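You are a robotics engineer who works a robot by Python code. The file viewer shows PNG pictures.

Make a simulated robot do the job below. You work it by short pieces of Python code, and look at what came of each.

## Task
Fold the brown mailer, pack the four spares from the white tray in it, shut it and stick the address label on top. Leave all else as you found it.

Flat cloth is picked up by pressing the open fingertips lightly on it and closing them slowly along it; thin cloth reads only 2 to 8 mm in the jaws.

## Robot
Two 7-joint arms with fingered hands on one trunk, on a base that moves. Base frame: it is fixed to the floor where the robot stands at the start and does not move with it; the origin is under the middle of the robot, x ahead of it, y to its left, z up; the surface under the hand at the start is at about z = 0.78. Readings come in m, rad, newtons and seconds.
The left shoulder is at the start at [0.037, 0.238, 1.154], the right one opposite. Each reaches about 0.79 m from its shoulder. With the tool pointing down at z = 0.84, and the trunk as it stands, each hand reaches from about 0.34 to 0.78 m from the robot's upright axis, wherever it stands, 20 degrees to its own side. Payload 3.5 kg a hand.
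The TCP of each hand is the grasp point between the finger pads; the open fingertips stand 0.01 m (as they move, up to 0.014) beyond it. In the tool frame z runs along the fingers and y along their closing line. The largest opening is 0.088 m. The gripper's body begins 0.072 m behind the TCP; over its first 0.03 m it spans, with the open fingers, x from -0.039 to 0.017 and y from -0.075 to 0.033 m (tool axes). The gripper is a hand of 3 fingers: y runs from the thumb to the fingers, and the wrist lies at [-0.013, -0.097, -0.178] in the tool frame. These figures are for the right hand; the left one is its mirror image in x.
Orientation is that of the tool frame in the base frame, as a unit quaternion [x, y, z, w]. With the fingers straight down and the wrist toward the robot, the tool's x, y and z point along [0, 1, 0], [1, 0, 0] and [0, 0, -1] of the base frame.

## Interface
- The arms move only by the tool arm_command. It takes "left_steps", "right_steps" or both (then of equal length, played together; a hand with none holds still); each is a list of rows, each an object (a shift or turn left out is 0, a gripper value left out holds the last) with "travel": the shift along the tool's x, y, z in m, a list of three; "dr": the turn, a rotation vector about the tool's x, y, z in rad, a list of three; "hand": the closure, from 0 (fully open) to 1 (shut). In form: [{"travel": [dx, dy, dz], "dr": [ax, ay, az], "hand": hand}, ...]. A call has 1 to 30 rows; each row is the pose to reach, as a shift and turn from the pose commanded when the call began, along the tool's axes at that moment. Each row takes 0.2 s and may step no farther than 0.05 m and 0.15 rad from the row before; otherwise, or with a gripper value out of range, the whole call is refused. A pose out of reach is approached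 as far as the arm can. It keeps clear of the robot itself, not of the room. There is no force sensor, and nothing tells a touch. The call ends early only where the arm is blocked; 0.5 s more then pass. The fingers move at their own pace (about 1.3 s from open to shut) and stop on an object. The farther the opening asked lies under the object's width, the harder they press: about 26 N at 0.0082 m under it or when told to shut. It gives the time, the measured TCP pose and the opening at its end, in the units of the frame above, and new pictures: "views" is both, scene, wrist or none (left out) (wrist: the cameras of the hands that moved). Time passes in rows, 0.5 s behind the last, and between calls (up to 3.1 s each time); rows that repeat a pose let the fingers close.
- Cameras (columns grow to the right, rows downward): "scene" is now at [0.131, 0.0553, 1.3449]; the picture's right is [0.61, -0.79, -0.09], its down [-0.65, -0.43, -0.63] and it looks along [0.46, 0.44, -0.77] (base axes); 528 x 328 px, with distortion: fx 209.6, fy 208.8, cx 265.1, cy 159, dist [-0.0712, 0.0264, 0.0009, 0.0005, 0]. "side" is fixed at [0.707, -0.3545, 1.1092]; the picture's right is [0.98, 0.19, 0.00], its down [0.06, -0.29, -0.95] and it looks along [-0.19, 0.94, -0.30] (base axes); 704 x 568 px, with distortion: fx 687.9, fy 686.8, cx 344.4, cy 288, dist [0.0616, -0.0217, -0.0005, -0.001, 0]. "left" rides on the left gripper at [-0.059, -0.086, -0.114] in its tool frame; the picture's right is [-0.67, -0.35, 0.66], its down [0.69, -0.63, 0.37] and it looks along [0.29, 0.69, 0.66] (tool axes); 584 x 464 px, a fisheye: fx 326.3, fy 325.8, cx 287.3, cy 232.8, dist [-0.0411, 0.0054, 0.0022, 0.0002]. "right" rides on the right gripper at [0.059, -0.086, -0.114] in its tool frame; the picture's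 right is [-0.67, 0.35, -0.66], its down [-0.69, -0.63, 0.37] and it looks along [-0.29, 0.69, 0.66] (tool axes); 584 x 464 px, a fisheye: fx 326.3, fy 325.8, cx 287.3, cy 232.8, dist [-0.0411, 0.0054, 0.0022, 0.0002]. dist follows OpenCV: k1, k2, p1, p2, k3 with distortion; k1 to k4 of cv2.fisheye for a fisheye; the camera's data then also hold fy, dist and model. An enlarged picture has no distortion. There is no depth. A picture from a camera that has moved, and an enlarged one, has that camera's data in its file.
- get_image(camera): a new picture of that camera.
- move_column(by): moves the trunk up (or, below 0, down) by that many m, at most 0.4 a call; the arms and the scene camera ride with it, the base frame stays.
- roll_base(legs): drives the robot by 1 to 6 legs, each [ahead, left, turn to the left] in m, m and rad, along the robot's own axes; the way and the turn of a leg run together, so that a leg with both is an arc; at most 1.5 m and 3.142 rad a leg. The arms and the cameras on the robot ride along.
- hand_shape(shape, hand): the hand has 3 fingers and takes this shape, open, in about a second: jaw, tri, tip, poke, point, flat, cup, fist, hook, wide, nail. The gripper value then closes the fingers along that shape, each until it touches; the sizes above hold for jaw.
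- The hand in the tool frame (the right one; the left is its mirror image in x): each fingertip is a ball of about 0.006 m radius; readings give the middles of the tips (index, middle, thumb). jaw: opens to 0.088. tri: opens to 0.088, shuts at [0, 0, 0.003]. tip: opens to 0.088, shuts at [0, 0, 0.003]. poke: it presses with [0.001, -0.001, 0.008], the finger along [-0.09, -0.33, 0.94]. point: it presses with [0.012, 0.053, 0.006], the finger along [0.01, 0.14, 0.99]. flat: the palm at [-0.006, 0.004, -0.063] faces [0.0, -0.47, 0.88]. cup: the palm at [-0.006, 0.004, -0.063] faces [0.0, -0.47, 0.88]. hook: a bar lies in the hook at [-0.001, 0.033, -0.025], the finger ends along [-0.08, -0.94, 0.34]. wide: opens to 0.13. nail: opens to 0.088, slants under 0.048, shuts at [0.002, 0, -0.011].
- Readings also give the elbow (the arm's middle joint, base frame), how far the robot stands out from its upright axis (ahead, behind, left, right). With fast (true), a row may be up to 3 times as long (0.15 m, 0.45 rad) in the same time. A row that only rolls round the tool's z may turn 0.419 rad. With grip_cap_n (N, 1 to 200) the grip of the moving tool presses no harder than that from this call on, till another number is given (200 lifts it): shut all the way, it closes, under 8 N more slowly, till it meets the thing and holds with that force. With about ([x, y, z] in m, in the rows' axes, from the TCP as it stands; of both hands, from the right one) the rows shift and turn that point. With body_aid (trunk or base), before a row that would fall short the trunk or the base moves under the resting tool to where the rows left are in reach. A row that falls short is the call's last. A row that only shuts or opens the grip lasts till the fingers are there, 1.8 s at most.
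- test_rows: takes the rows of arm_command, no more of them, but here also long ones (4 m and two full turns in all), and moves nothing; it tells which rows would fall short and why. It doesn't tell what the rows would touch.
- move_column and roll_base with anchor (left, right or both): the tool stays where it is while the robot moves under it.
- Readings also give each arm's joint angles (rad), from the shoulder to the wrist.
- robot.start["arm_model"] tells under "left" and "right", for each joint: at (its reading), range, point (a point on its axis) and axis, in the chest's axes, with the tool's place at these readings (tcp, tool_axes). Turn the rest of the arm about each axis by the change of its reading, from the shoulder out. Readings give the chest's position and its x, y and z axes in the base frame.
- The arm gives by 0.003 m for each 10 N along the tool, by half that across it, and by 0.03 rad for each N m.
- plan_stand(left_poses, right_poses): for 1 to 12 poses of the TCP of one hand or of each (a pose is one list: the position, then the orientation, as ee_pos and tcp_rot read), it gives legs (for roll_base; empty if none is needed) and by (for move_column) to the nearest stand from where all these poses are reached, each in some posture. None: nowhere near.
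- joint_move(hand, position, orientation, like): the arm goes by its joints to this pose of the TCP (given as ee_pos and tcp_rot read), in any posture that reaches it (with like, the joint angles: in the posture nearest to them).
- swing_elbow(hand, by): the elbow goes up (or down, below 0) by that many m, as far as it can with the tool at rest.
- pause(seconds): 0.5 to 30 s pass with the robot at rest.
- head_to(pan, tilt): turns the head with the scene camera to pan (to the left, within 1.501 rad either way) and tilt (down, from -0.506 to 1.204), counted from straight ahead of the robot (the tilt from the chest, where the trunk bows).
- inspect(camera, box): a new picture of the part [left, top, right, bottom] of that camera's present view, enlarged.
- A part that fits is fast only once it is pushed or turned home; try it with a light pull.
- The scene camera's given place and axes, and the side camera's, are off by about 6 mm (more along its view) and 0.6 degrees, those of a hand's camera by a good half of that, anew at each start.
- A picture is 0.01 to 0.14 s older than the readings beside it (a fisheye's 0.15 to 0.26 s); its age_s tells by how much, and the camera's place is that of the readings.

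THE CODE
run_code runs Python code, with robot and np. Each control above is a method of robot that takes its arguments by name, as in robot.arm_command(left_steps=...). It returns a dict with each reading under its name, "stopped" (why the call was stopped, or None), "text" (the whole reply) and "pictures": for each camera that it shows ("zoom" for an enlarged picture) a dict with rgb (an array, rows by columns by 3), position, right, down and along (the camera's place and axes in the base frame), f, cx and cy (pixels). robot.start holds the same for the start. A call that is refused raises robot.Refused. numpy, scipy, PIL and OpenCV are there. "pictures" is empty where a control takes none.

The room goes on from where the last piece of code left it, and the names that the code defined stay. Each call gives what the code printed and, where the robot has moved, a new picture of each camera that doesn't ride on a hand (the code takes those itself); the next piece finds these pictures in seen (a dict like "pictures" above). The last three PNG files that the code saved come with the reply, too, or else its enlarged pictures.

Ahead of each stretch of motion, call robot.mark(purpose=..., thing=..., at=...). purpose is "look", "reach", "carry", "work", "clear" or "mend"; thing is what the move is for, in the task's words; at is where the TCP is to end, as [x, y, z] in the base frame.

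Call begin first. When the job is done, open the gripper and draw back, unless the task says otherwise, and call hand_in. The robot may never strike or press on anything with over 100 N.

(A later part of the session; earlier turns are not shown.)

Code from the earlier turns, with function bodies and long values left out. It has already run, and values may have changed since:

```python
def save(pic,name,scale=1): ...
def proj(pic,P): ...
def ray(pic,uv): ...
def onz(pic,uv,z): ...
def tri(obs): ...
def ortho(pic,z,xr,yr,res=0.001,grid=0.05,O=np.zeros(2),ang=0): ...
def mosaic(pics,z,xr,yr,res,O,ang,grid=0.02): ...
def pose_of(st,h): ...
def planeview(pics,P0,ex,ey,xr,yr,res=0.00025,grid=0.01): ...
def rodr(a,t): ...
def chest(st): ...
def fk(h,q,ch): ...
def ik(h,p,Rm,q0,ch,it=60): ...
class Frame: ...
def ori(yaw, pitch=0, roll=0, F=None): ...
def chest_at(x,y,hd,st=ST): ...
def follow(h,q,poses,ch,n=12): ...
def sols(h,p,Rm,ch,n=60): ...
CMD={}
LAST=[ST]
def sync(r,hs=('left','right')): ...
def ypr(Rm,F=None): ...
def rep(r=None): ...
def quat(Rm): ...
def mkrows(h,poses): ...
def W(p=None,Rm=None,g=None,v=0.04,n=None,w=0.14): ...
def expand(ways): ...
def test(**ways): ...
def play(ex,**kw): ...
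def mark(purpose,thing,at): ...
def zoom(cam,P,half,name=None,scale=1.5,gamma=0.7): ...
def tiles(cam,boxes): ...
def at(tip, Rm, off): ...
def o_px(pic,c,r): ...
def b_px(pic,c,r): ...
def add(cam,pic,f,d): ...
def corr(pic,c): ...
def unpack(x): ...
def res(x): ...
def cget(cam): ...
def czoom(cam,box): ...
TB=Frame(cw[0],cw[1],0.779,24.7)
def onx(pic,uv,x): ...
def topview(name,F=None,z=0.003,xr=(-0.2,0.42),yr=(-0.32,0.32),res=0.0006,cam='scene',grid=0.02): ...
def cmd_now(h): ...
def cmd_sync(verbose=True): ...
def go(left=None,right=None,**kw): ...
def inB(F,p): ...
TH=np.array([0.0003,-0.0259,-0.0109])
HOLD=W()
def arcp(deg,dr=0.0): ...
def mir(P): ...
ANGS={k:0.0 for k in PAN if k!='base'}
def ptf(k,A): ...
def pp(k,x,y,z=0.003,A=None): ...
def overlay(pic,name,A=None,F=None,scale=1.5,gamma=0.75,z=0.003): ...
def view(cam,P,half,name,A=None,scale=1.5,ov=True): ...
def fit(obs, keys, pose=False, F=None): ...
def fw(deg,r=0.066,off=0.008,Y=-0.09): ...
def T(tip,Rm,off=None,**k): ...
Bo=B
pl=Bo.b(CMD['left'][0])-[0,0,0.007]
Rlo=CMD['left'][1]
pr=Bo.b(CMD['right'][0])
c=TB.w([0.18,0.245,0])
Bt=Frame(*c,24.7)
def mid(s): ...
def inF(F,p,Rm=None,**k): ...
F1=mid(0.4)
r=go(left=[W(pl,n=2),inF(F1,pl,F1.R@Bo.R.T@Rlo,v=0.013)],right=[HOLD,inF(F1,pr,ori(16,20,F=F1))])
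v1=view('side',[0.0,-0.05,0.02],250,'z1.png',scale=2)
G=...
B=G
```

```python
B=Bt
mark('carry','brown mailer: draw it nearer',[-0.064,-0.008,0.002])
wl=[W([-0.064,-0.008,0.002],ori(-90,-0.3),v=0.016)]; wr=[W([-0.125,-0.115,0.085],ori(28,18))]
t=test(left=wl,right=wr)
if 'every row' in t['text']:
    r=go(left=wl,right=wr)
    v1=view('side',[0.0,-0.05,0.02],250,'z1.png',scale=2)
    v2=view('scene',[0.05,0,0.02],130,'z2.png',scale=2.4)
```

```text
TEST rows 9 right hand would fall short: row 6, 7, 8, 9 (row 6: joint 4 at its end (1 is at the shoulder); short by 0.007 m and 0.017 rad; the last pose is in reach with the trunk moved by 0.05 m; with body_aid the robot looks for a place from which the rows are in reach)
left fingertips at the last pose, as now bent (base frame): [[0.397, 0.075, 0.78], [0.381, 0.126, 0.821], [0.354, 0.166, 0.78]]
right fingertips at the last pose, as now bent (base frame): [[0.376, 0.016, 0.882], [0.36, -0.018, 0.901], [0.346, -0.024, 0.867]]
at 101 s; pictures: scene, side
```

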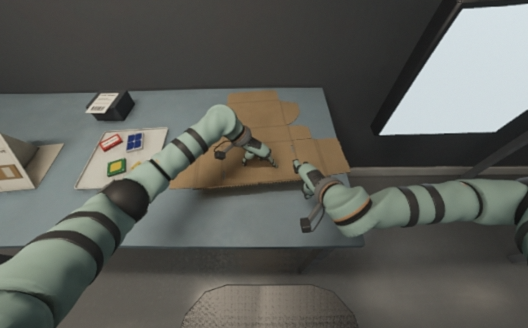

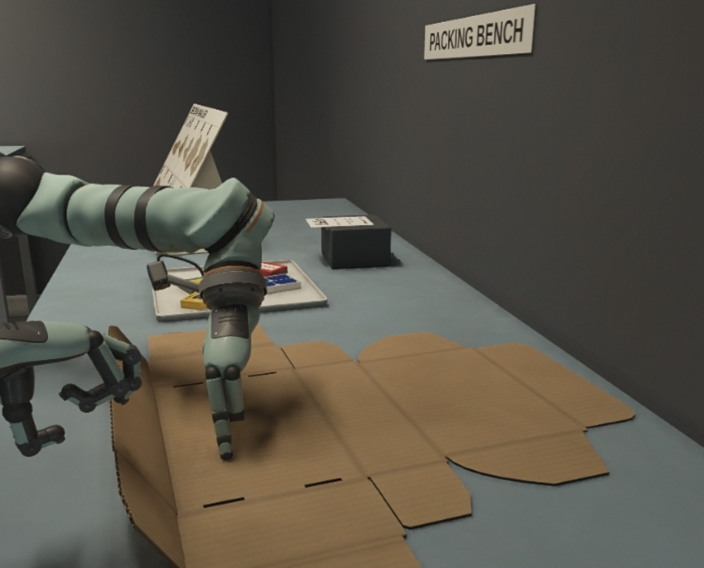

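```python
wr=[W([-0.115,-0.115,0.085],ori(35,8))]
t=test(left=wl,right=wr)
if 'every row' in t['text']:
    r=go(left=wl,right=wr)
    v1=view('side',[0.0,-0.05,0.02],250,'z1.png',scale=2)
    v2=view('scene',[0.05,0,0.02],130,'z2.png',scale=2.4)
```

```text
TEST rows 9 right hand would fall short: row 9 (row 9: joint 4 at its end (1 is at the shoulder); short by 0.006 m and 0.017 rad; the last pose is in reach with the trunk moved by 0.05 m; with body_aid the robot looks for a place from which the rows are in reach)
left fingertips at the last pose, as now bent (base frame): [[0.397, 0.075, 0.78], [0.381, 0.126, 0.821], [0.354, 0.166, 0.78]]
right fingertips at the last pose, as now bent (base frame): [[0.385, 0.024, 0.878], [0.375, -0.008, 0.903], [0.358, -0.021, 0.872]]
at 103 s; pictures: scene, side
```

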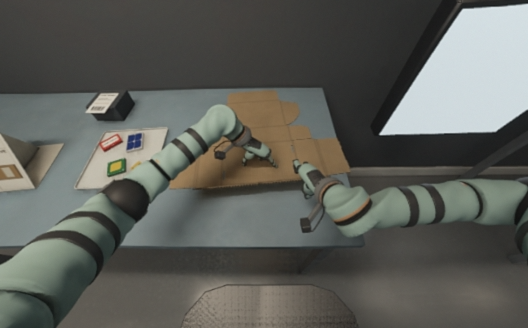

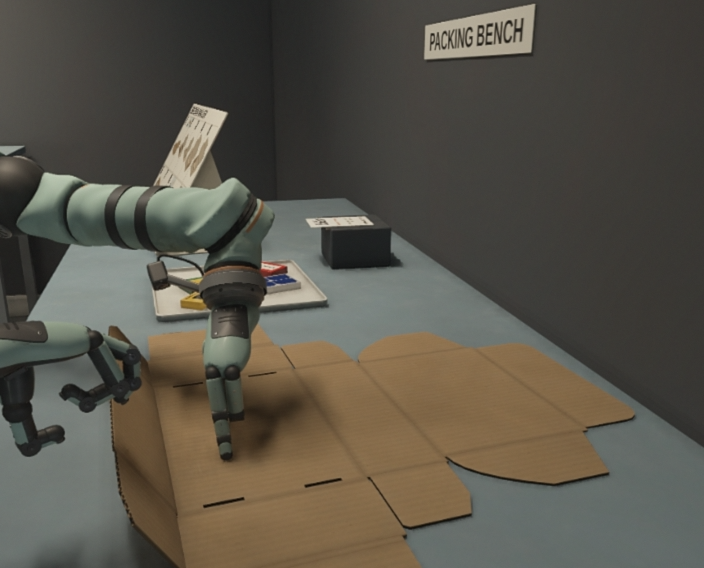

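```python
wr=[W([-0.108,-0.115,0.082],ori(48,8))]
t=test(left=wl,right=wr)
if 'every row' in t['text']:
    r=go(left=wl,right=wr)
    v1=view('side',[0.0,-0.05,0.02],250,'z1.png',scale=2)
    v2=view('scene',[0.05,0,0.02],130,'z2.png',scale=2.4)
```

```text
TEST rows 9 every row is in reach
left fingertips at the last pose, as now bent (base frame): [[0.397, 0.075, 0.78], [0.381, 0.126, 0.821], [0.355, 0.165, 0.781]]
right fingertips at the last pose, as now bent (base frame): [[0.386, 0.029, 0.875], [0.384, -0.005, 0.9], [0.37, -0.02, 0.869]]
left B [-60.1  -8.4   9. ] ypr [-90.   -0.6   0.1] err [ 3.9 -0.4  7. ] [ 0.3 -0.1  0. ] gap 0.0791 q [ 0.77  0.46 -0.85  1.76  1.48 -1.42 -0.09]
    tipsB [[-60.9, -57.9, 7.6], [-52.4, -6.0, 48.9], [-58.7, 39.0, 9.8]] tool [[-0.8, 49.5, 0.9], [7.8, -2.8, -39.9], [1.4, -47.4, -0.3]]
right B [-107.9 -115.5   81.1] ypr [47.7  8.2  0. ] err [ 0.1 -0.5 -0.9] [ 0.2 -0.2 -0.3] gap 0.0401 q [ 1.2   1.3  -1.58  2.48  0.52 -0.85  1.38]
    tipsB [[-92.5, -97.8, 95.6], [-109.0, -126.4, 120.0], [-127.8, -134.9, 89.5]] tool [[0.5, 25.3, -11.0], [-6.6, -3.1, -39.8], [1.6, -26.2, -12.3]]
at 109 s; pictures: scene, side, z1.png, z2.png
```

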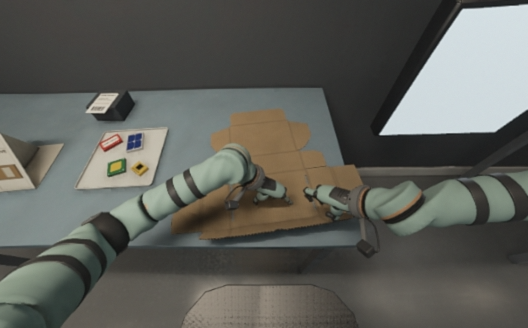

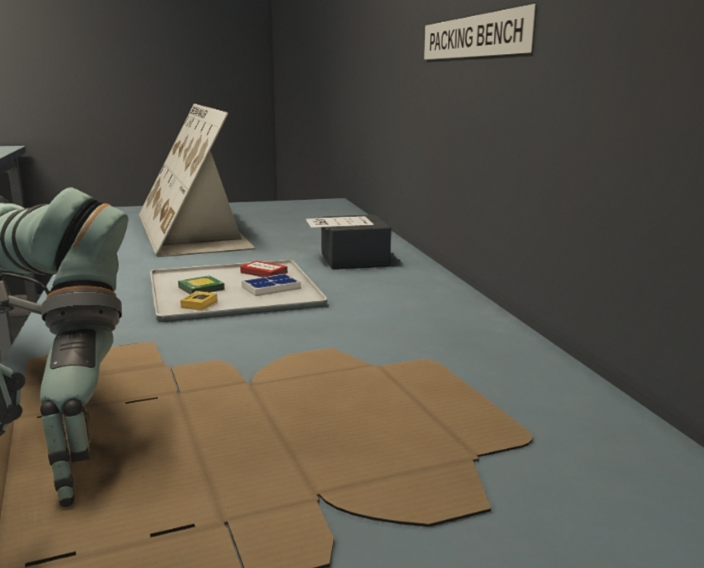

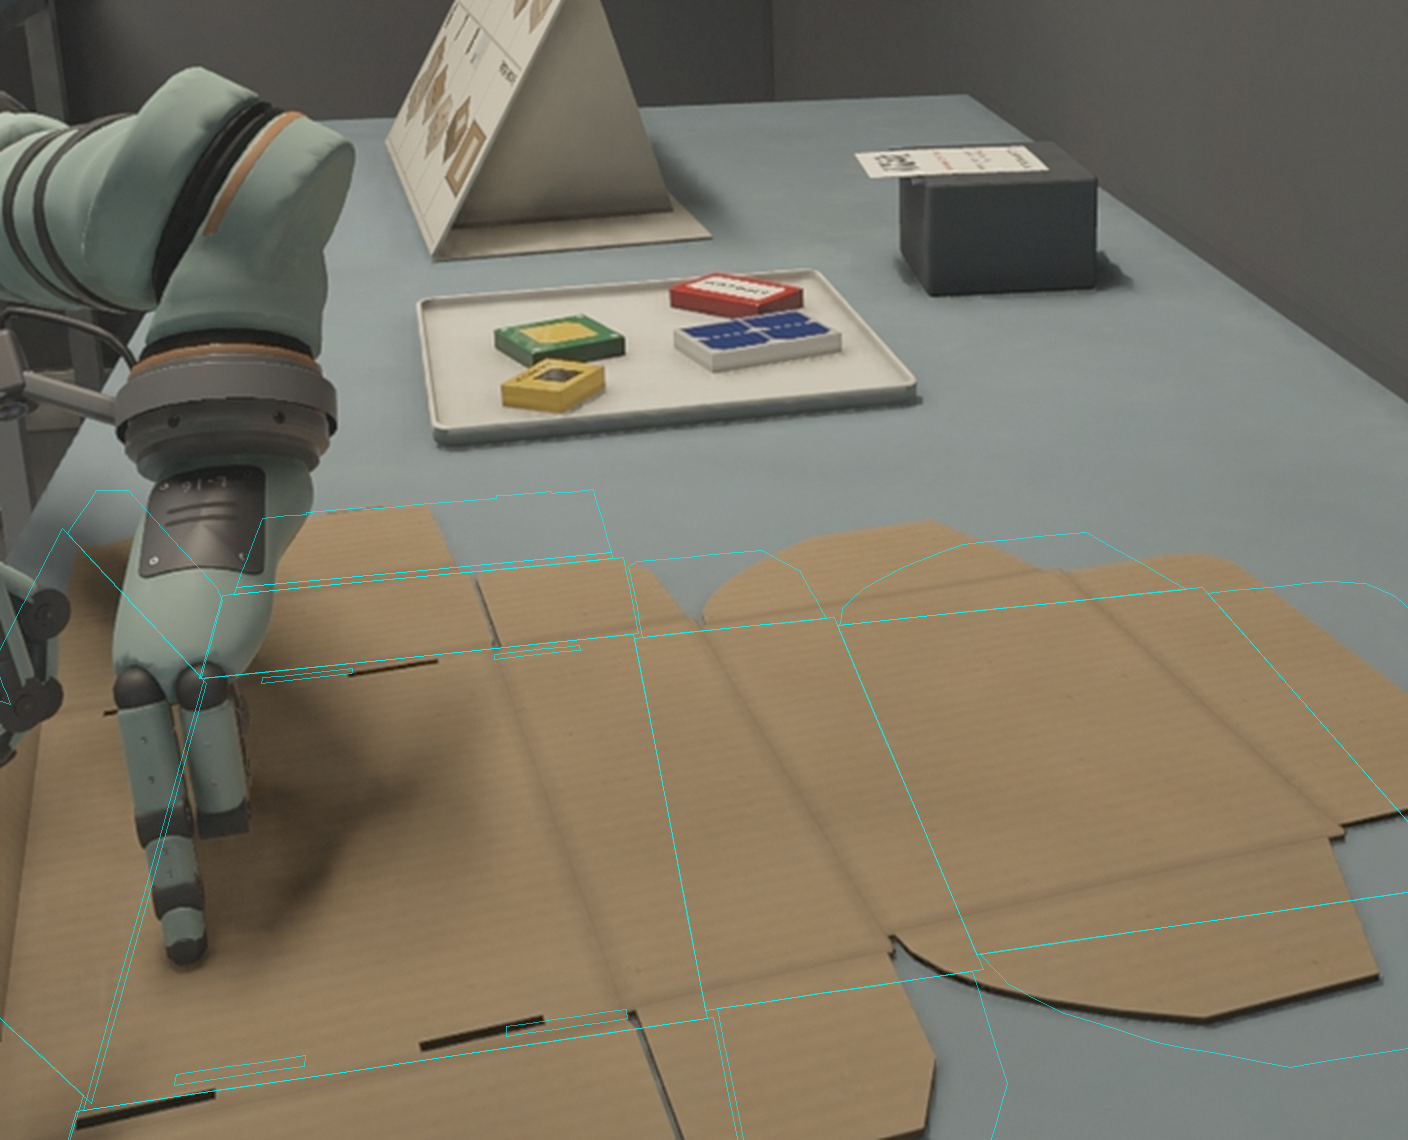

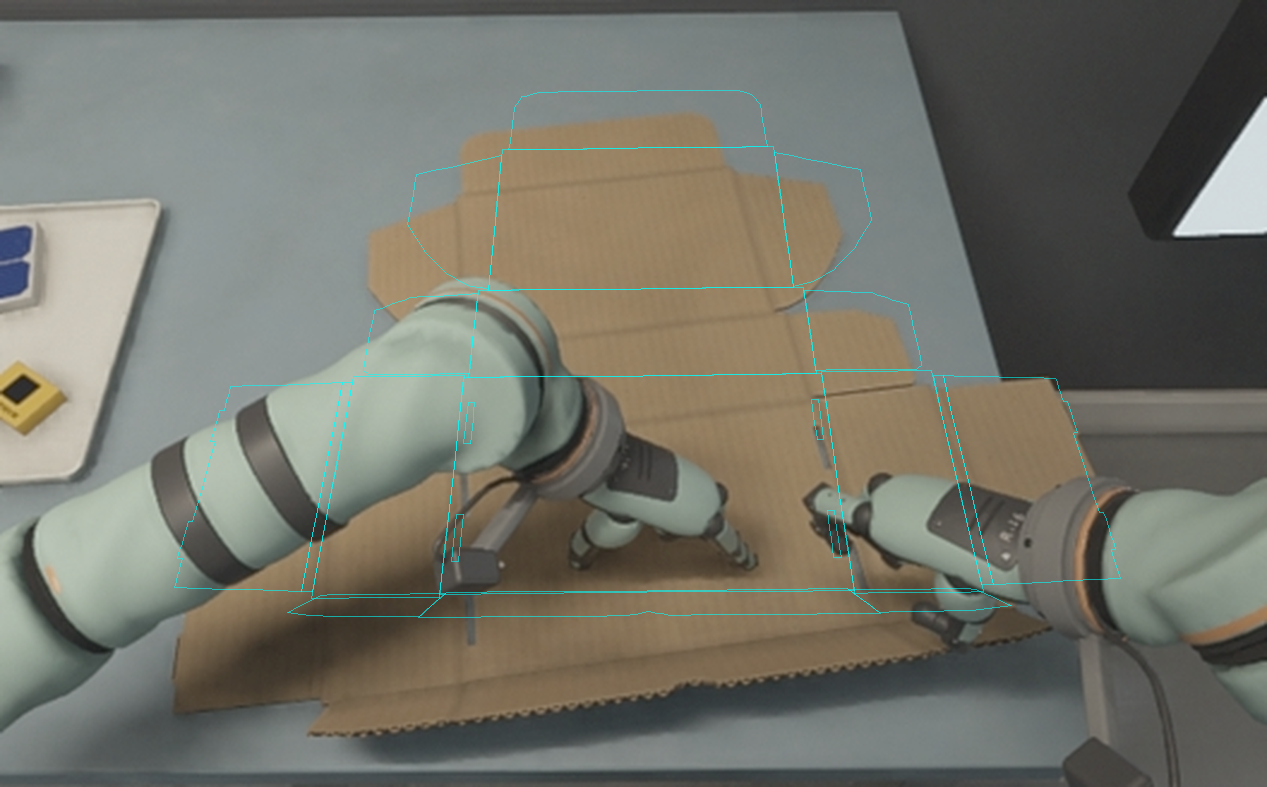

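```python
A,G=fit([(v1,(420,1043),'base',.0258,-.1142,.003),(v1,(542,1017),'base',.0578,-.1142,.003),(v1,(436,659),'base',.0578,.1186,.003),(v1,(1378,973),'dR',.2803,-.1804,.003),(v1,(934,520),'dL',.2803,.1804,.003)],[],pose=True)
print(TB.b(G.o),G.deg)
pl=G.b(CMD['left'][0]); y,p_,r_=ypr(CMD['left'][1],G); print(pl,y)
mark('mend','brown mailer: square it to the bench',pl)
wl=[inF(G,pl,ori(y,1.5,F=G),n=2),W(pl,ori(y,1.5),v=0.012)]; wr=[HOLD,W([-0.112,-0.115,0.082],ori(45,8))]
r=go(left=wl,right=wr)
v1=view('side',[0.0,-0.05,0.02],250,'z1.png',scale=2)
```

```text
fit {} pose [-37.   -6.    7.5] res [ 0.2 -0.  -0.2 -0.6  0.5  0.2  0.1  0.5 -0.8  0.4]
[0.14297484 0.23895839 0.        ] 32.201305821368905
[-0.02699965  0.0015799   0.002     ] -97.5
left B [-27.8   0.1   9. ] ypr [-96.6   0.1  -0.1] err [-0.8 -1.5  7. ] [ 1.4 -0.   0.9] gap 0.0733 q [ 0.85  0.45 -0.83  1.58  1.66 -1.44 -0.34]
    tipsB [[-33.6, -48.1, 6.8], [-19.6, 2.0, 48.9], [-22.9, 48.6, 7.7]] tool [[-0.2, 48.5, 2.3], [7.8, -2.8, -39.9], [-0.7, -48.8, 1.2]]
right B [-113.1 -113.6   82.5] ypr [45.1  8.1 -0.1] err [-1.1  1.4  0.5] [-0.  -0.1  0.1] gap 0.0401 q [ 1.18  1.28 -1.57  2.5   0.52 -0.94  1.45]
    tipsB [[-96.9, -96.6, 96.9], [-114.6, -124.3, 121.5], [-133.8, -132.0, 91.0]] tool [[0.5, 25.3, -11.0], [-6.6, -3.1, -39.8], [1.6, -26.2, -12.3]]
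rebased left [ 0.4 -0.6  0.5] 0.17 resid 3.4
at 113 s; pictures: scene, side, z1.png
```

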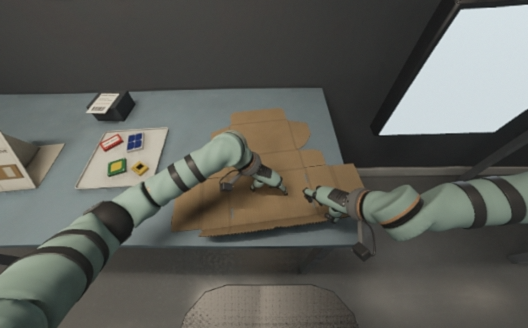

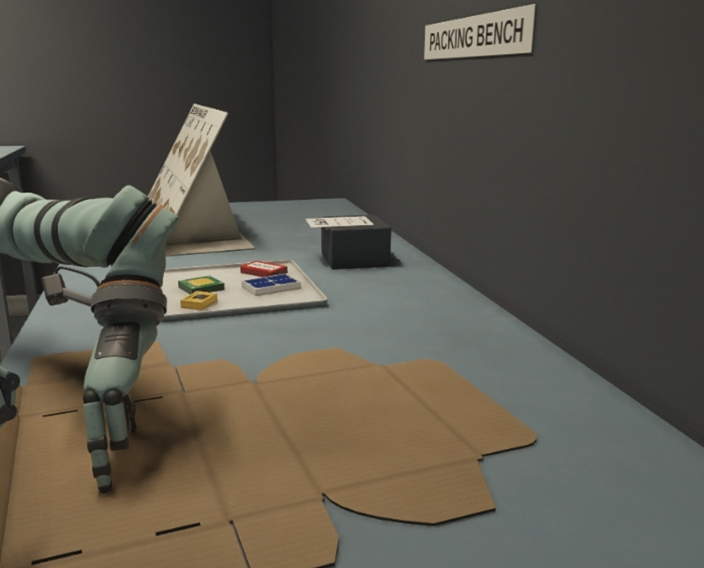

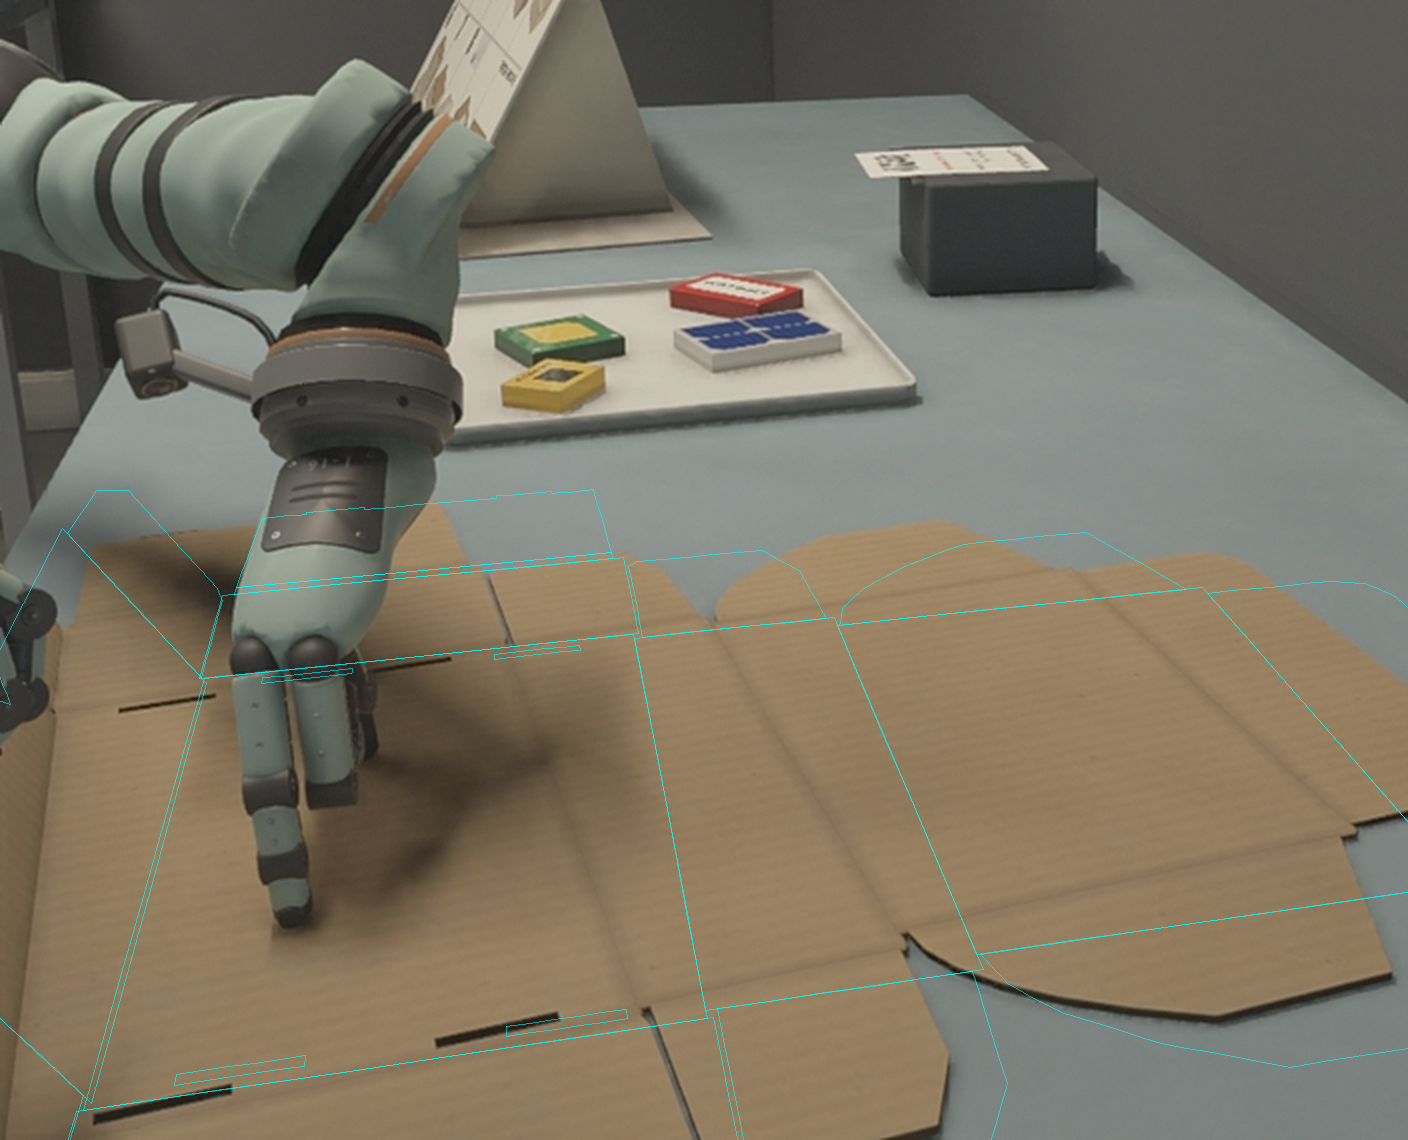

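```python
A,G=fit([(v1,(435,1039),'base',.0258,-.1142,.003),(v1,(557,1013),'base',.0578,-.1142,.003),(v1,(450,657),'base',.0578,.1186,.003),(v1,(119,709),'base',-.0578,.1186,.003),(v1,(1390,971),'dR',.2803,-.1804,.003),(v1,(944,519),'dL',.2803,.1804,.003)],[],pose=True)
B=G; print(TB.b(G.o),G.deg); rep()
plc=B.b(CMD['left'][0])
Rf=ori(38,10)
wl=[W(plc+[0.005,0.003,0.016],n=2),W([0.045,0.035,0.016],ori(-90,1.0)),W([0.045,0.035,0.002],n=3)]
wr=[T([-0.128,-0.105,0.082],ori(38,10)),T(fw(50,0.069,Y=-0.098),Rf),HOLD]
wr+=[T(fw(a,0.068,0.008+0.001*(a>125),Y=-0.098),ori(y,p)) for a,y,p in ((58,38,10),(72,36,10),(86,33,10),(100,30,9),(113,27,8),(126,24,7),(138,22,6),(150,20,5))]
t=test(left=wl,right=wr)
```

```text
fit {} pose [-32.8  -5.1   7.3] res [ 0.4 -0.1 -0.4 -0.5 -0.2  0.1  0.3 -0.1  0.3  0.5 -0.5  0.3]
[0.14721524 0.23990994 0.        ] 32.03563077567756
left B [5.6 4.5 9. ] ypr [-1.04e+02  1.00e-01 -1.00e-01] err [-1.3 -0.8  6.5] [ 1.5 -0.2  1. ] gap 0.0733 q [ 0.85  0.45 -0.83  1.58  1.66 -1.44 -0.34]
    tipsB [[-6.3, -42.5, 6.8], [14.0, 5.4, 48.9], [16.7, 52.0, 7.7]] tool [[-0.2, 48.5, 2.3], [7.8, -2.8, -39.9], [-0.7, -48.8, 1.2]]
right B [-93.5 -97.4  82.5] ypr [37.7  8.1 -0.1] err [-0.9  1.5  0.5] [-0.  -0.1  0.1] gap 0.0401 q [ 1.18  1.28 -1.57  2.5   0.52 -0.94  1.45]
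    tipsB [[-75.2, -82.5, 96.9], [-96.3, -107.8, 121.5], [-116.4, -113.0, 91.0]] tool [[0.5, 25.3, -11.0], [-6.6, -3.1, -39.8], [1.6, -26.2, -12.3]]
TEST rows 15 every row is in reach
left fingertips at the last pose, as now bent (base frame): [[0.444, 0.154, 0.777], [0.425, 0.197, 0.82], [0.396, 0.233, 0.78]]
right fingertips at the last pose, as now bent (base frame): [[0.465, 0.082, 0.827], [0.452, 0.052, 0.853], [0.433, 0.041, 0.823]]
at 115 s; pictures: scene, side
```

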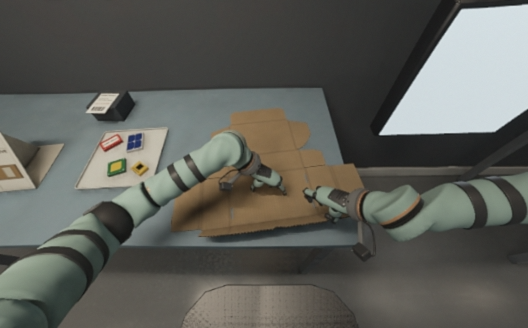

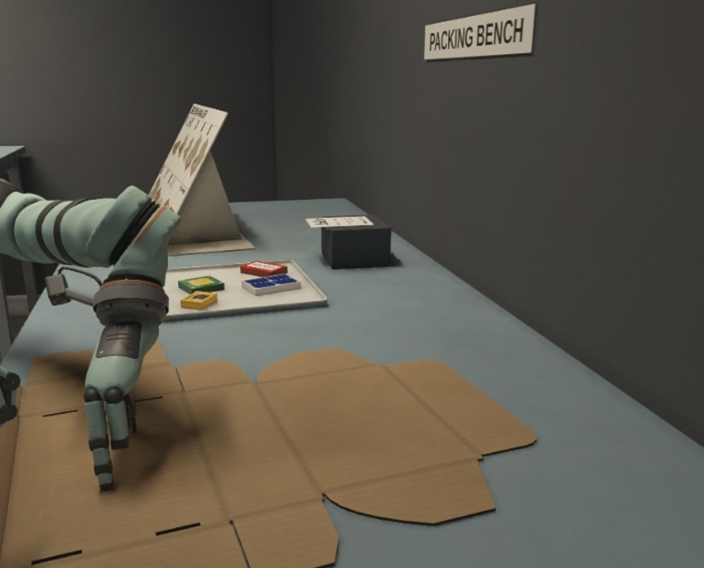

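```python
wr[0]=T([-0.131,-0.105,0.078],ori(38,12)); wr[1]=T([-0.131,-0.098,0.054],ori(38,14))
wr[3]=T(fw(58,0.069,Y=-0.098),ori(38,13))
t=test(left=wl,right=wr)
if 'every row' in t['text']:
    mark('work','front wall of the mailer: break the crease',at(fw(150,0.068,0.009,Y=-0.098),ori(20,5),TH))
    r=go(left=wl,right=wr)
    ANGS['front']=150
    v1=view('side',[0.0,-0.05,0.02],200,'z1.png',scale=2)
    v2=view('scene',[0.0,0,0.02],110,'z2.png',scale=2.4)
```

```text
TEST rows 15 every row is in reach
left fingertips at the last pose, as now bent (base frame): [[0.444, 0.154, 0.778], [0.425, 0.197, 0.82], [0.396, 0.233, 0.78]]
right fingertips at the last pose, as now bent (base frame): [[0.465, 0.082, 0.827], [0.452, 0.052, 0.853], [0.433, 0.041, 0.823]]
left B [46.2 35.5  9.5] ypr [-89.5   0.1   0.2] err [1.2 0.5 7.5] [ 0.9 -0.2  0.5] gap 0.0745 q [ 0.8   0.51 -0.75  1.58  1.55 -1.36 -0.22]
    tipsB [[46.6, -13.8, 8.8], [53.8, 38.4, 49.4], [46.4, 84.9, 7.8]] tool [[0.0, 49.3, 0.8], [7.8, -2.8, -39.9], [0.6, -49.4, 1.6]]
right B [  1.7 -85.7  39.8] ypr [19.8  4.8  0.1] err [0.9 3.5 5.1] [ 0.   0.2 -0.2] gap 0.0406 q [ 1.76  0.84 -2.18  2.13  0.44 -0.95  2.27]
    tipsB [[24.4, -77.0, 52.9], [-2.1, -94.1, 79.2], [-24.0, -95.2, 49.3]] tool [[0.5, 25.3, -11.0], [-6.6, -3.1, -39.8], [-0.3, -26.5, -11.8]]
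rebased left [-0.5  0.8 -0.3] 0.18 resid 1.7
at 122 s; pictures: scene, side, z1.png, z2.png
```

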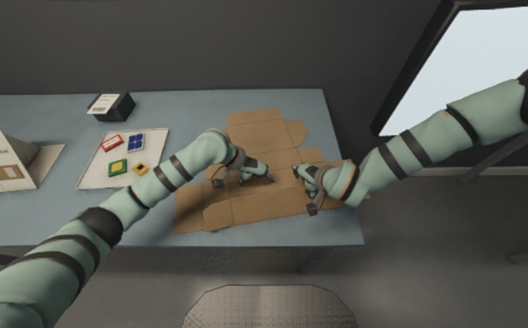

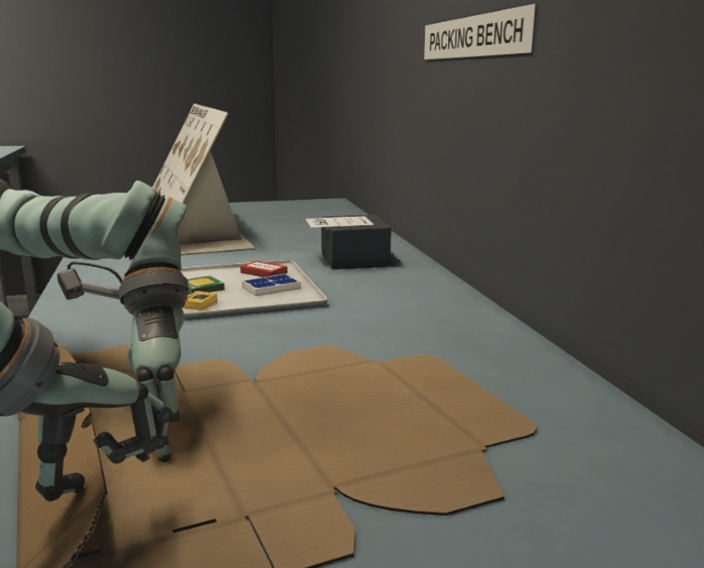

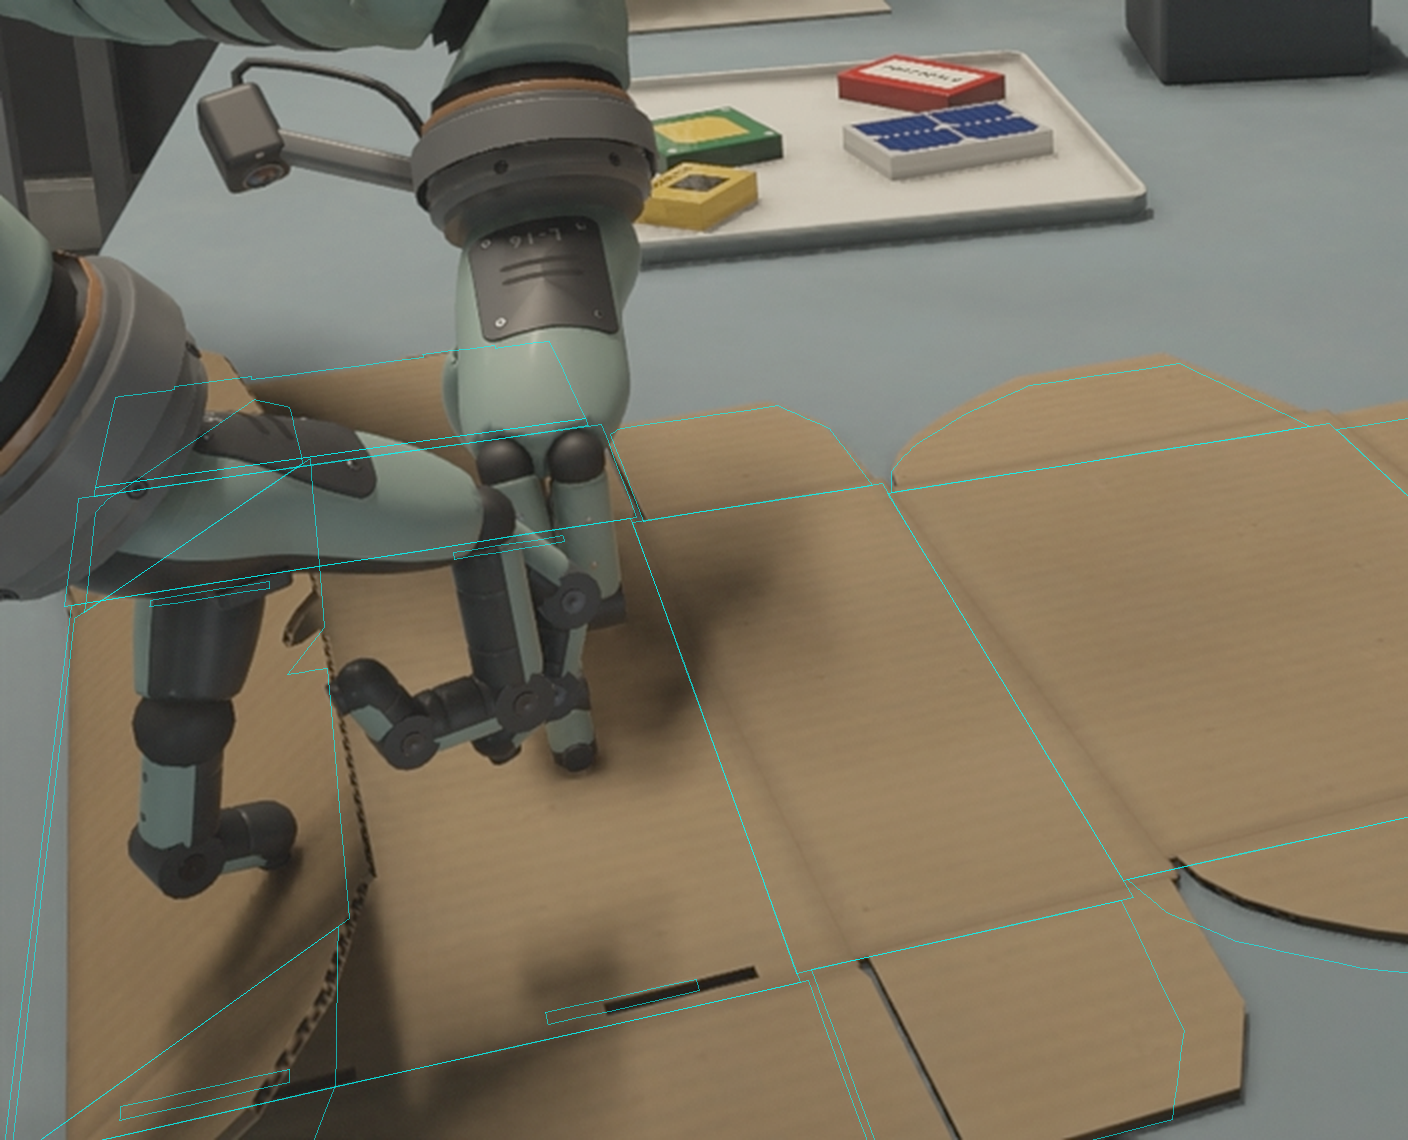

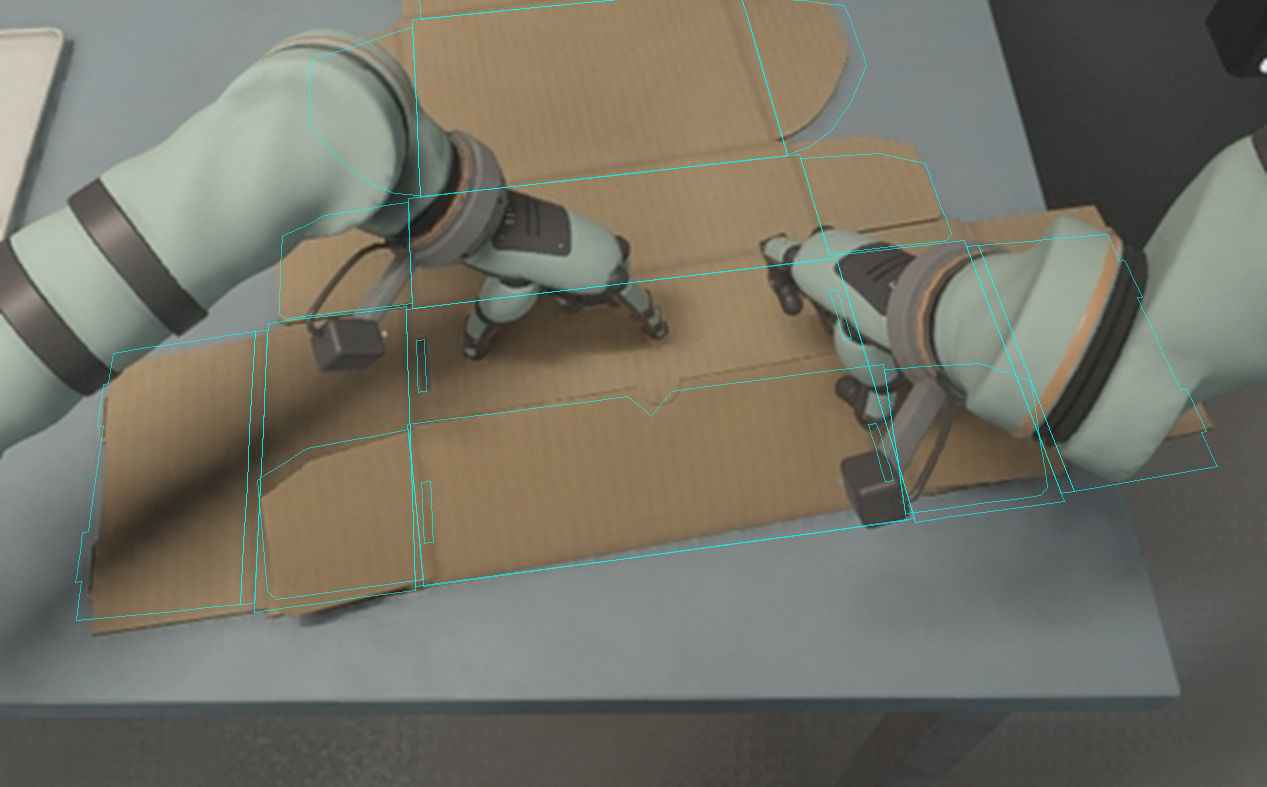

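```python
A,G=fit([(v1,(606,1005),'base',.0258,-.1142,.003),(v1,(755,968),'base',.0578,-.1142,.003),(v1,(1242,1089),'beR',.139,-.1942,.003),(v1,(1165,354),'dL',.2803,.1804,.003),(v1,(371,873),'front',-.1565,-.12,.0015),(v2,(92,632),'iL',-.073,.2836,.003)],['front'],pose=True)
B=G; ANGS.update(A); rep(); print(TB.b(G.o),G.deg)
plc=B.b(CMD['left'][0])
mark('work','front wall of the mailer: break the crease',at(fw(168,0.066,0.009,Y=-0.098),ori(17,4),TH))
r=go(left=[W(plc-[0,0,0.003]),HOLD,HOLD],right=[T(fw(154,0.066,0.009,Y=-0.098),ori(17,4)),T(fw(161,0.066,0.009,Y=-0.098),ori(17,4)),T(fw(168,0.066,0.009,Y=-0.098),ori(17,4))])
ANGS['front']=163
v1=view('side',[0.0,-0.05,0.02],200,'z1.png',scale=2)
```

```text
fit {'front': np.float64(140.5)} pose [ 7.2 -3.4  2.8] res [ 0.8 -0.2 -0.3 -0.2 -0.   0.   0.   0.3 -0.3  0.5 -0.6  0.1]
left B [40.8 37.   9.5] ypr [-92.3   0.1   0.2] err [ 1.7 -0.4  7.8] [ 0.8 -0.2  0.3] gap 0.0745 q [ 0.8   0.51 -0.75  1.58  1.55 -1.36 -0.22]
    tipsB [[38.8, -12.3, 8.8], [48.6, 39.5, 49.4], [43.4, 86.3, 7.8]] tool [[0.0, 49.3, 0.8], [7.8, -2.8, -39.9], [0.6, -49.4, 1.6]]
right B [ -9.5 -81.9  39.8] ypr [17.   4.8  0.1] err [1.  3.4 5.1] [ 0.   0.2 -0.2] gap 0.0406 q [ 1.76  0.84 -2.18  2.13  0.44 -0.95  2.27]
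    tipsB [[13.6, -74.3, 52.9], [-13.7, -90.1, 79.2], [-35.6, -90.2, 49.3]] tool [[0.5, 25.3, -11.0], [-6.6, -3.1, -39.8], [-0.3, -26.5, -11.8]]
[0.15483178 0.23742429 0.        ] 34.81155480336993
clock: 123.8
left_ee_pos: [0.4285, 0.1926, 0.7914]
left_tcp_rot: [0.96, 0.28, 0.006, 0.01]
left_finger_gap: 0.0727
left_shape: nail
left_fingertips: [[-0.0027, 0.0399, 0.0046], [0.0078, -0.0028, -0.0399], [-0.0049, -0.048, 0.0017]]
left_joint angles: [0.806, 0.511, -0.742, 1.587, 1.56, -1.349, -0.225]
left_elbow: [0.117, 0.3858, 0.9459]
right_ee_pos: [0.4654, 0.0698, 0.814]
right_tcp_rot: [0.329, 0.944, 0.018, 0.004]
right_finger_gap: 0.0407
right_shape: nail
right_fingertips: [[0.0017, 0.0266, -0.0103], [-0.0066, -0.0031, -0.0398], [0.0017, -0.0255, -0.0119]]
right_joint angles: [1.801, 0.824, -2.203, 2.063, 0.483, -0.84, 2.213]
right_elbow: [0.4736, -0.1977, 1.2065]
left joints allow a turn about the tool's z of: [3.84, -1.92]
right joints allow a turn about the tool's z of: [1.047, -5.585]
trunk travel left (down, up): [-0.226, 0.229]
robot x, y, heading: [0.0117, -0.029, 0.432]
stands out: [0.523, 0.264, 0.413, 0.416]
chest position: [0.0229, -0.0245, 1.1469]
chest axes: [[0.9005, 0.4114, -0.141], [-0.4156, 0.9096, -0.0001], [0.1282, 0.0586, 0.99]]
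head pan, tilt: [0.0, 0.799]
stopped in row 3 (right hand): the arm was blocked; the commanded pose is now the measured one
STOPPED: stopped in row 3 (right hand): the arm was blocked; the commanded pose is now the measured one
left B [46.4 34.7 12.4] ypr [-92.3   1.3   0.3] err [0. 0. 0.] [0. 0. 0.] gap 0.0727 q [ 0.81  0.51 -0.74  1.59  1.56 -1.35 -0.22]
    tipsB [[42.1, -5.2, 8.7], [54.1, 38.1, 52.3], [43.4, 82.8, 9.6]] tool [[-2.7, 39.9, 4.6], [7.8, -2.8, -39.9], [-4.9, -48.0, 1.7]]
right B [  6.6 -87.2  35. ] ypr [16.8  2.1  0.2] err [0. 0. 0.] [0. 0. 0.] gap 0.0407 q [ 1.8   0.82 -2.2   2.06  0.48 -0.84  2.21]
    tipsB [[31.2, -78.1, 46.3], [4.2, -95.0, 74.6], [-18.7, -93.1, 46.0]] tool [[1.7, 26.6, -10.3], [-6.6, -3.1, -39.8], [1.7, -25.5, -11.9]]
rebased left [-2.2  0.9 -5. ] 0.48 resid 1.7
rebased right [-0.7 -3.7 -4.4] 0.81 resid 0.8
at 125 s; pictures: scene, side, z1.png
```

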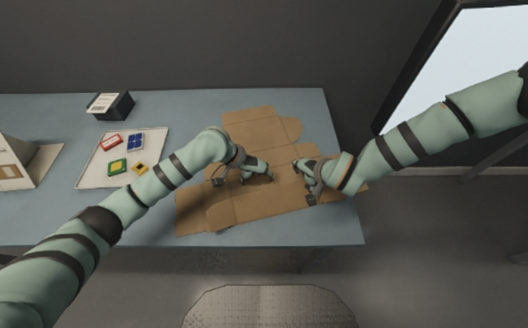

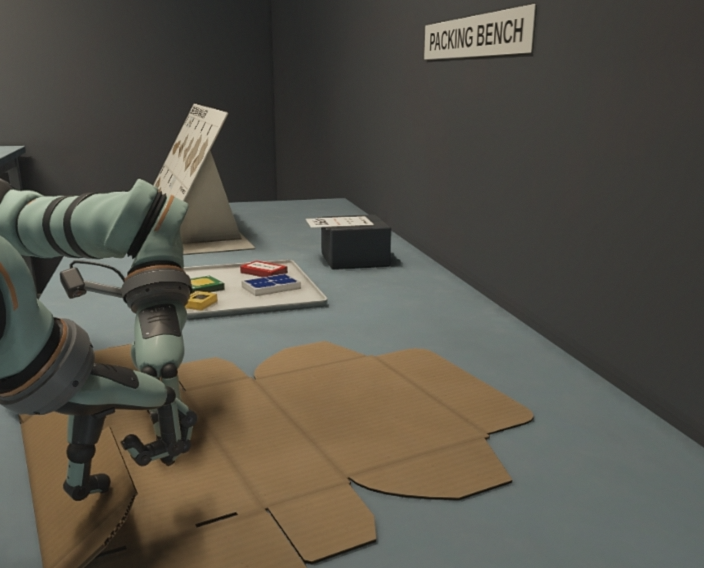

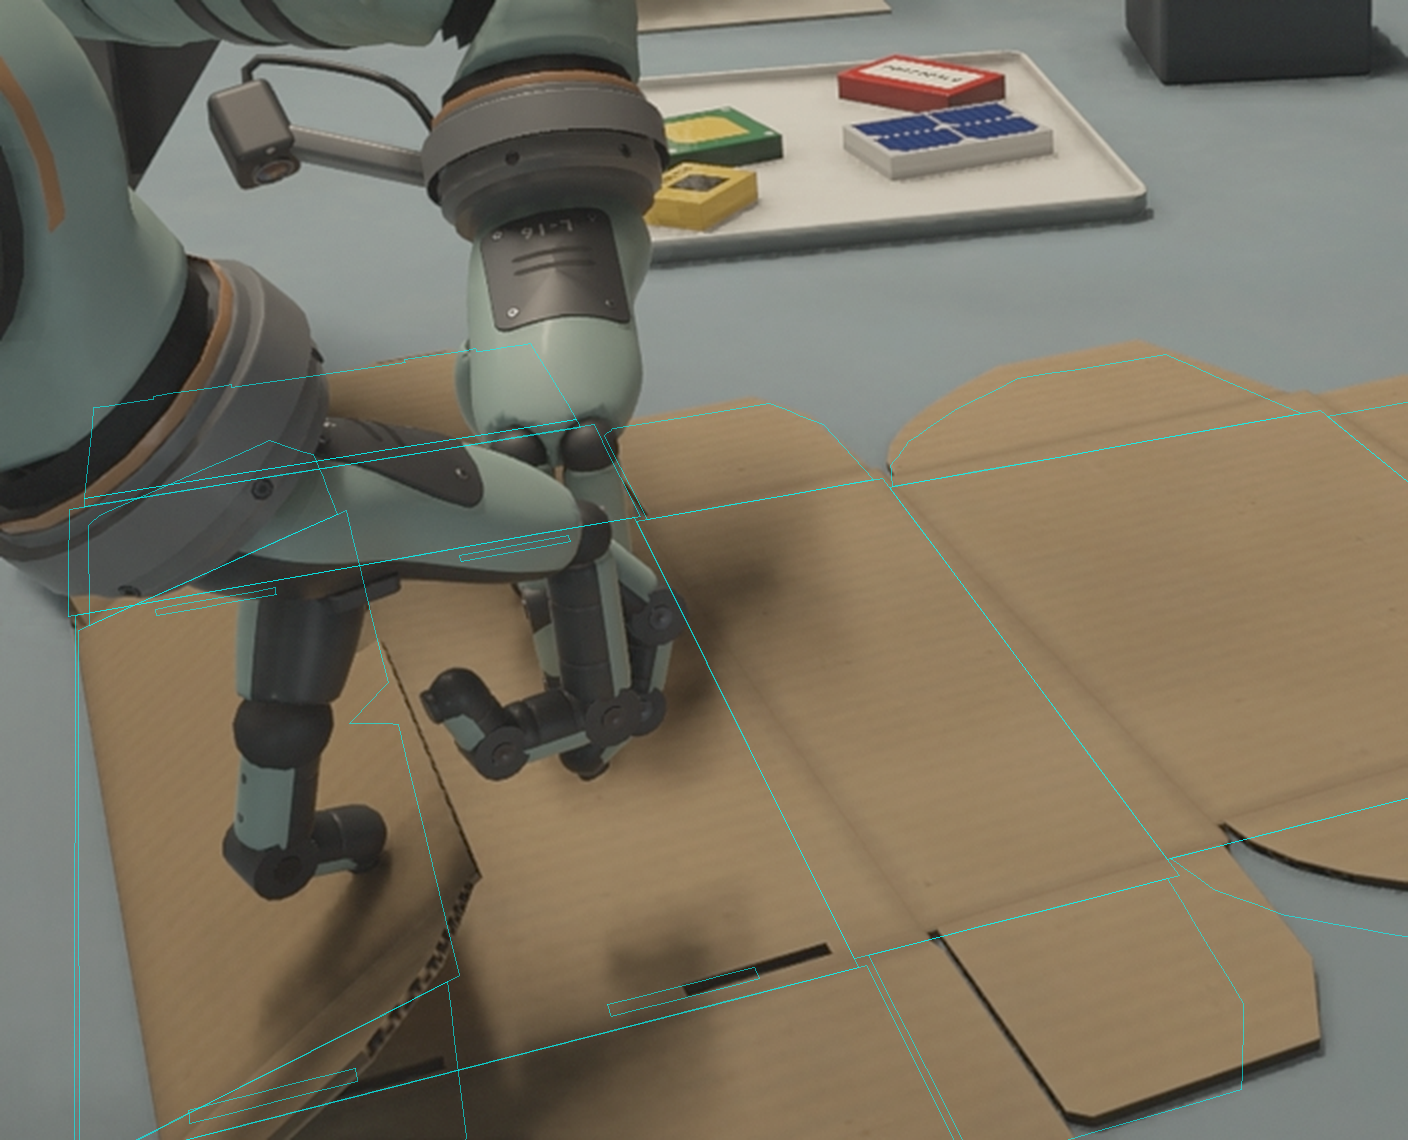

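```python
A,G=fit([(v1,(683,987),'base',.0258,-.1142,.003),(v1,(828,943),'base',.0578,-.1142,.003),(v1,(1320,1040),'beR',.139,-.1942,.003),(v1,(1137,341),'dL',.2803,.1804,.003),(v1,(479,877),'front',-.1565,-.12,.0015)],['front'],pose=True)
B=G; ANGS.update(A); rep(); print(TB.b(G.o),G.deg)
wr=[T(fw(a,r_,0.0085,Y=-0.092),ori(y,p)) for a,r_,y,p in ((132,.067,15,5),(120,.068,18,9),(107,.070,22,14),(95,.072,25,19),(85,.073,28,23),(76,.074,30,26),(66,.075,30,27))]
t=test(left=[HOLD],right=wr)
if 'every row' in t['text']:
    mark('clear','front wall of the mailer',at(fw(66,0.075,Y=-0.092),ori(30,27),TH))
    r=go(left=[HOLD],right=wr)
    ANGS['front']=78
    v1=view('side',[0.0,-0.05,0.02],200,'z1.png',scale=2)
    v2=view('scene',[0.0,0,0.02],110,'z2.png',scale=2.4)
    v3=view('left',[-0.09,-0.09,0.06],110,'z3.png',scale=2)
```

```text
fit {'front': np.float64(144.5)} pose [ 8.8 -2.3  3.9] res [ 0.8 -0.5 -1.4  0.8  0.4 -0.3  0.1  0.   0.  -0. ]
STOPPED: stopped in row 3 (right hand): the arm was blocked; the commanded pose is now the measured one
left B [40.  34.3 12.4] ypr [-96.2   1.3   0.3] err [ 2.1 -1.   5. ] [-0.4  0.1  0.3] gap 0.0727 q [ 0.81  0.51 -0.74  1.59  1.56 -1.35 -0.22]
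    tipsB [[33.0, -5.2, 8.7], [47.9, 37.2, 52.3], [40.3, 82.5, 9.6]] tool [[-2.7, 39.9, 4.6], [7.8, -2.8, -39.9], [-4.9, -48.0, 1.7]]
right B [ -8.  -84.6  35. ] ypr [12.9  2.1  0.2] err [0.9 3.6 4.4] [-0.1  0.8 -0.1] gap 0.0407 q [ 1.8   0.82 -2.2   2.06  0.48 -0.84  2.21]
    tipsB [[17.2, -77.1, 46.3], [-10.9, -92.2, 74.6], [-33.6, -88.7, 46.0]] tool [[1.7, 26.6, -10.3], [-6.6, -3.1, -39.8], [1.7, -25.5, -11.9]]
[0.16392473 0.23670843 0.        ] 38.71491019866998
TEST rows 7 every row is in reach
left fingertips at the last pose, as now bent (base frame): [[0.447, 0.157, 0.783], [0.429, 0.198, 0.826], [0.4, 0.231, 0.785]]
right fingertips at the last pose, as now bent (base frame): [[0.401, 0.04, 0.868], [0.394, 0.001, 0.882], [0.385, -0.005, 0.845]]
left B [36.6 34.2 13.3] ypr [-96.7   1.4   0.3] err [-1.3 -1.1  5.9] [-0.5  0.2 -0.2] gap 0.0721 q [ 0.8   0.51 -0.74  1.59  1.56 -1.35 -0.23]
    tipsB [[31.9, -5.6, 10.8], [44.6, 37.1, 53.2], [38.4, 80.8, 11.9]] tool [[-0.1, 40.0, 3.5], [7.8, -2.8, -39.9], [-3.6, -46.5, 0.2]]
right B [-92.4 -78.7  69.2] ypr [30.2 26.8  0. ] err [ 0.3 -0.5  0.6] [-0.   0.2  0.2] gap 0.0392 q [ 1.44  1.18 -2.13  2.4  -0.43 -1.    2.31]
    tipsB [[-77.7, -68.5, 89.8], [-107.0, -94.9, 103.3], [-117.3, -93.2, 67.7]] tool [[1.5, 25.2, -10.3], [-6.6, -3.1, -39.8], [0.0, -26.4, -11.7]]
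rebased left [-0.8  0.5 -0.6] 0.05 resid 1.0
rebased right [0.4 0.5 0. ] 0.09 resid 0.7
at 132 s; pictures: scene, side, z1.png, z2.png, z3.png
```

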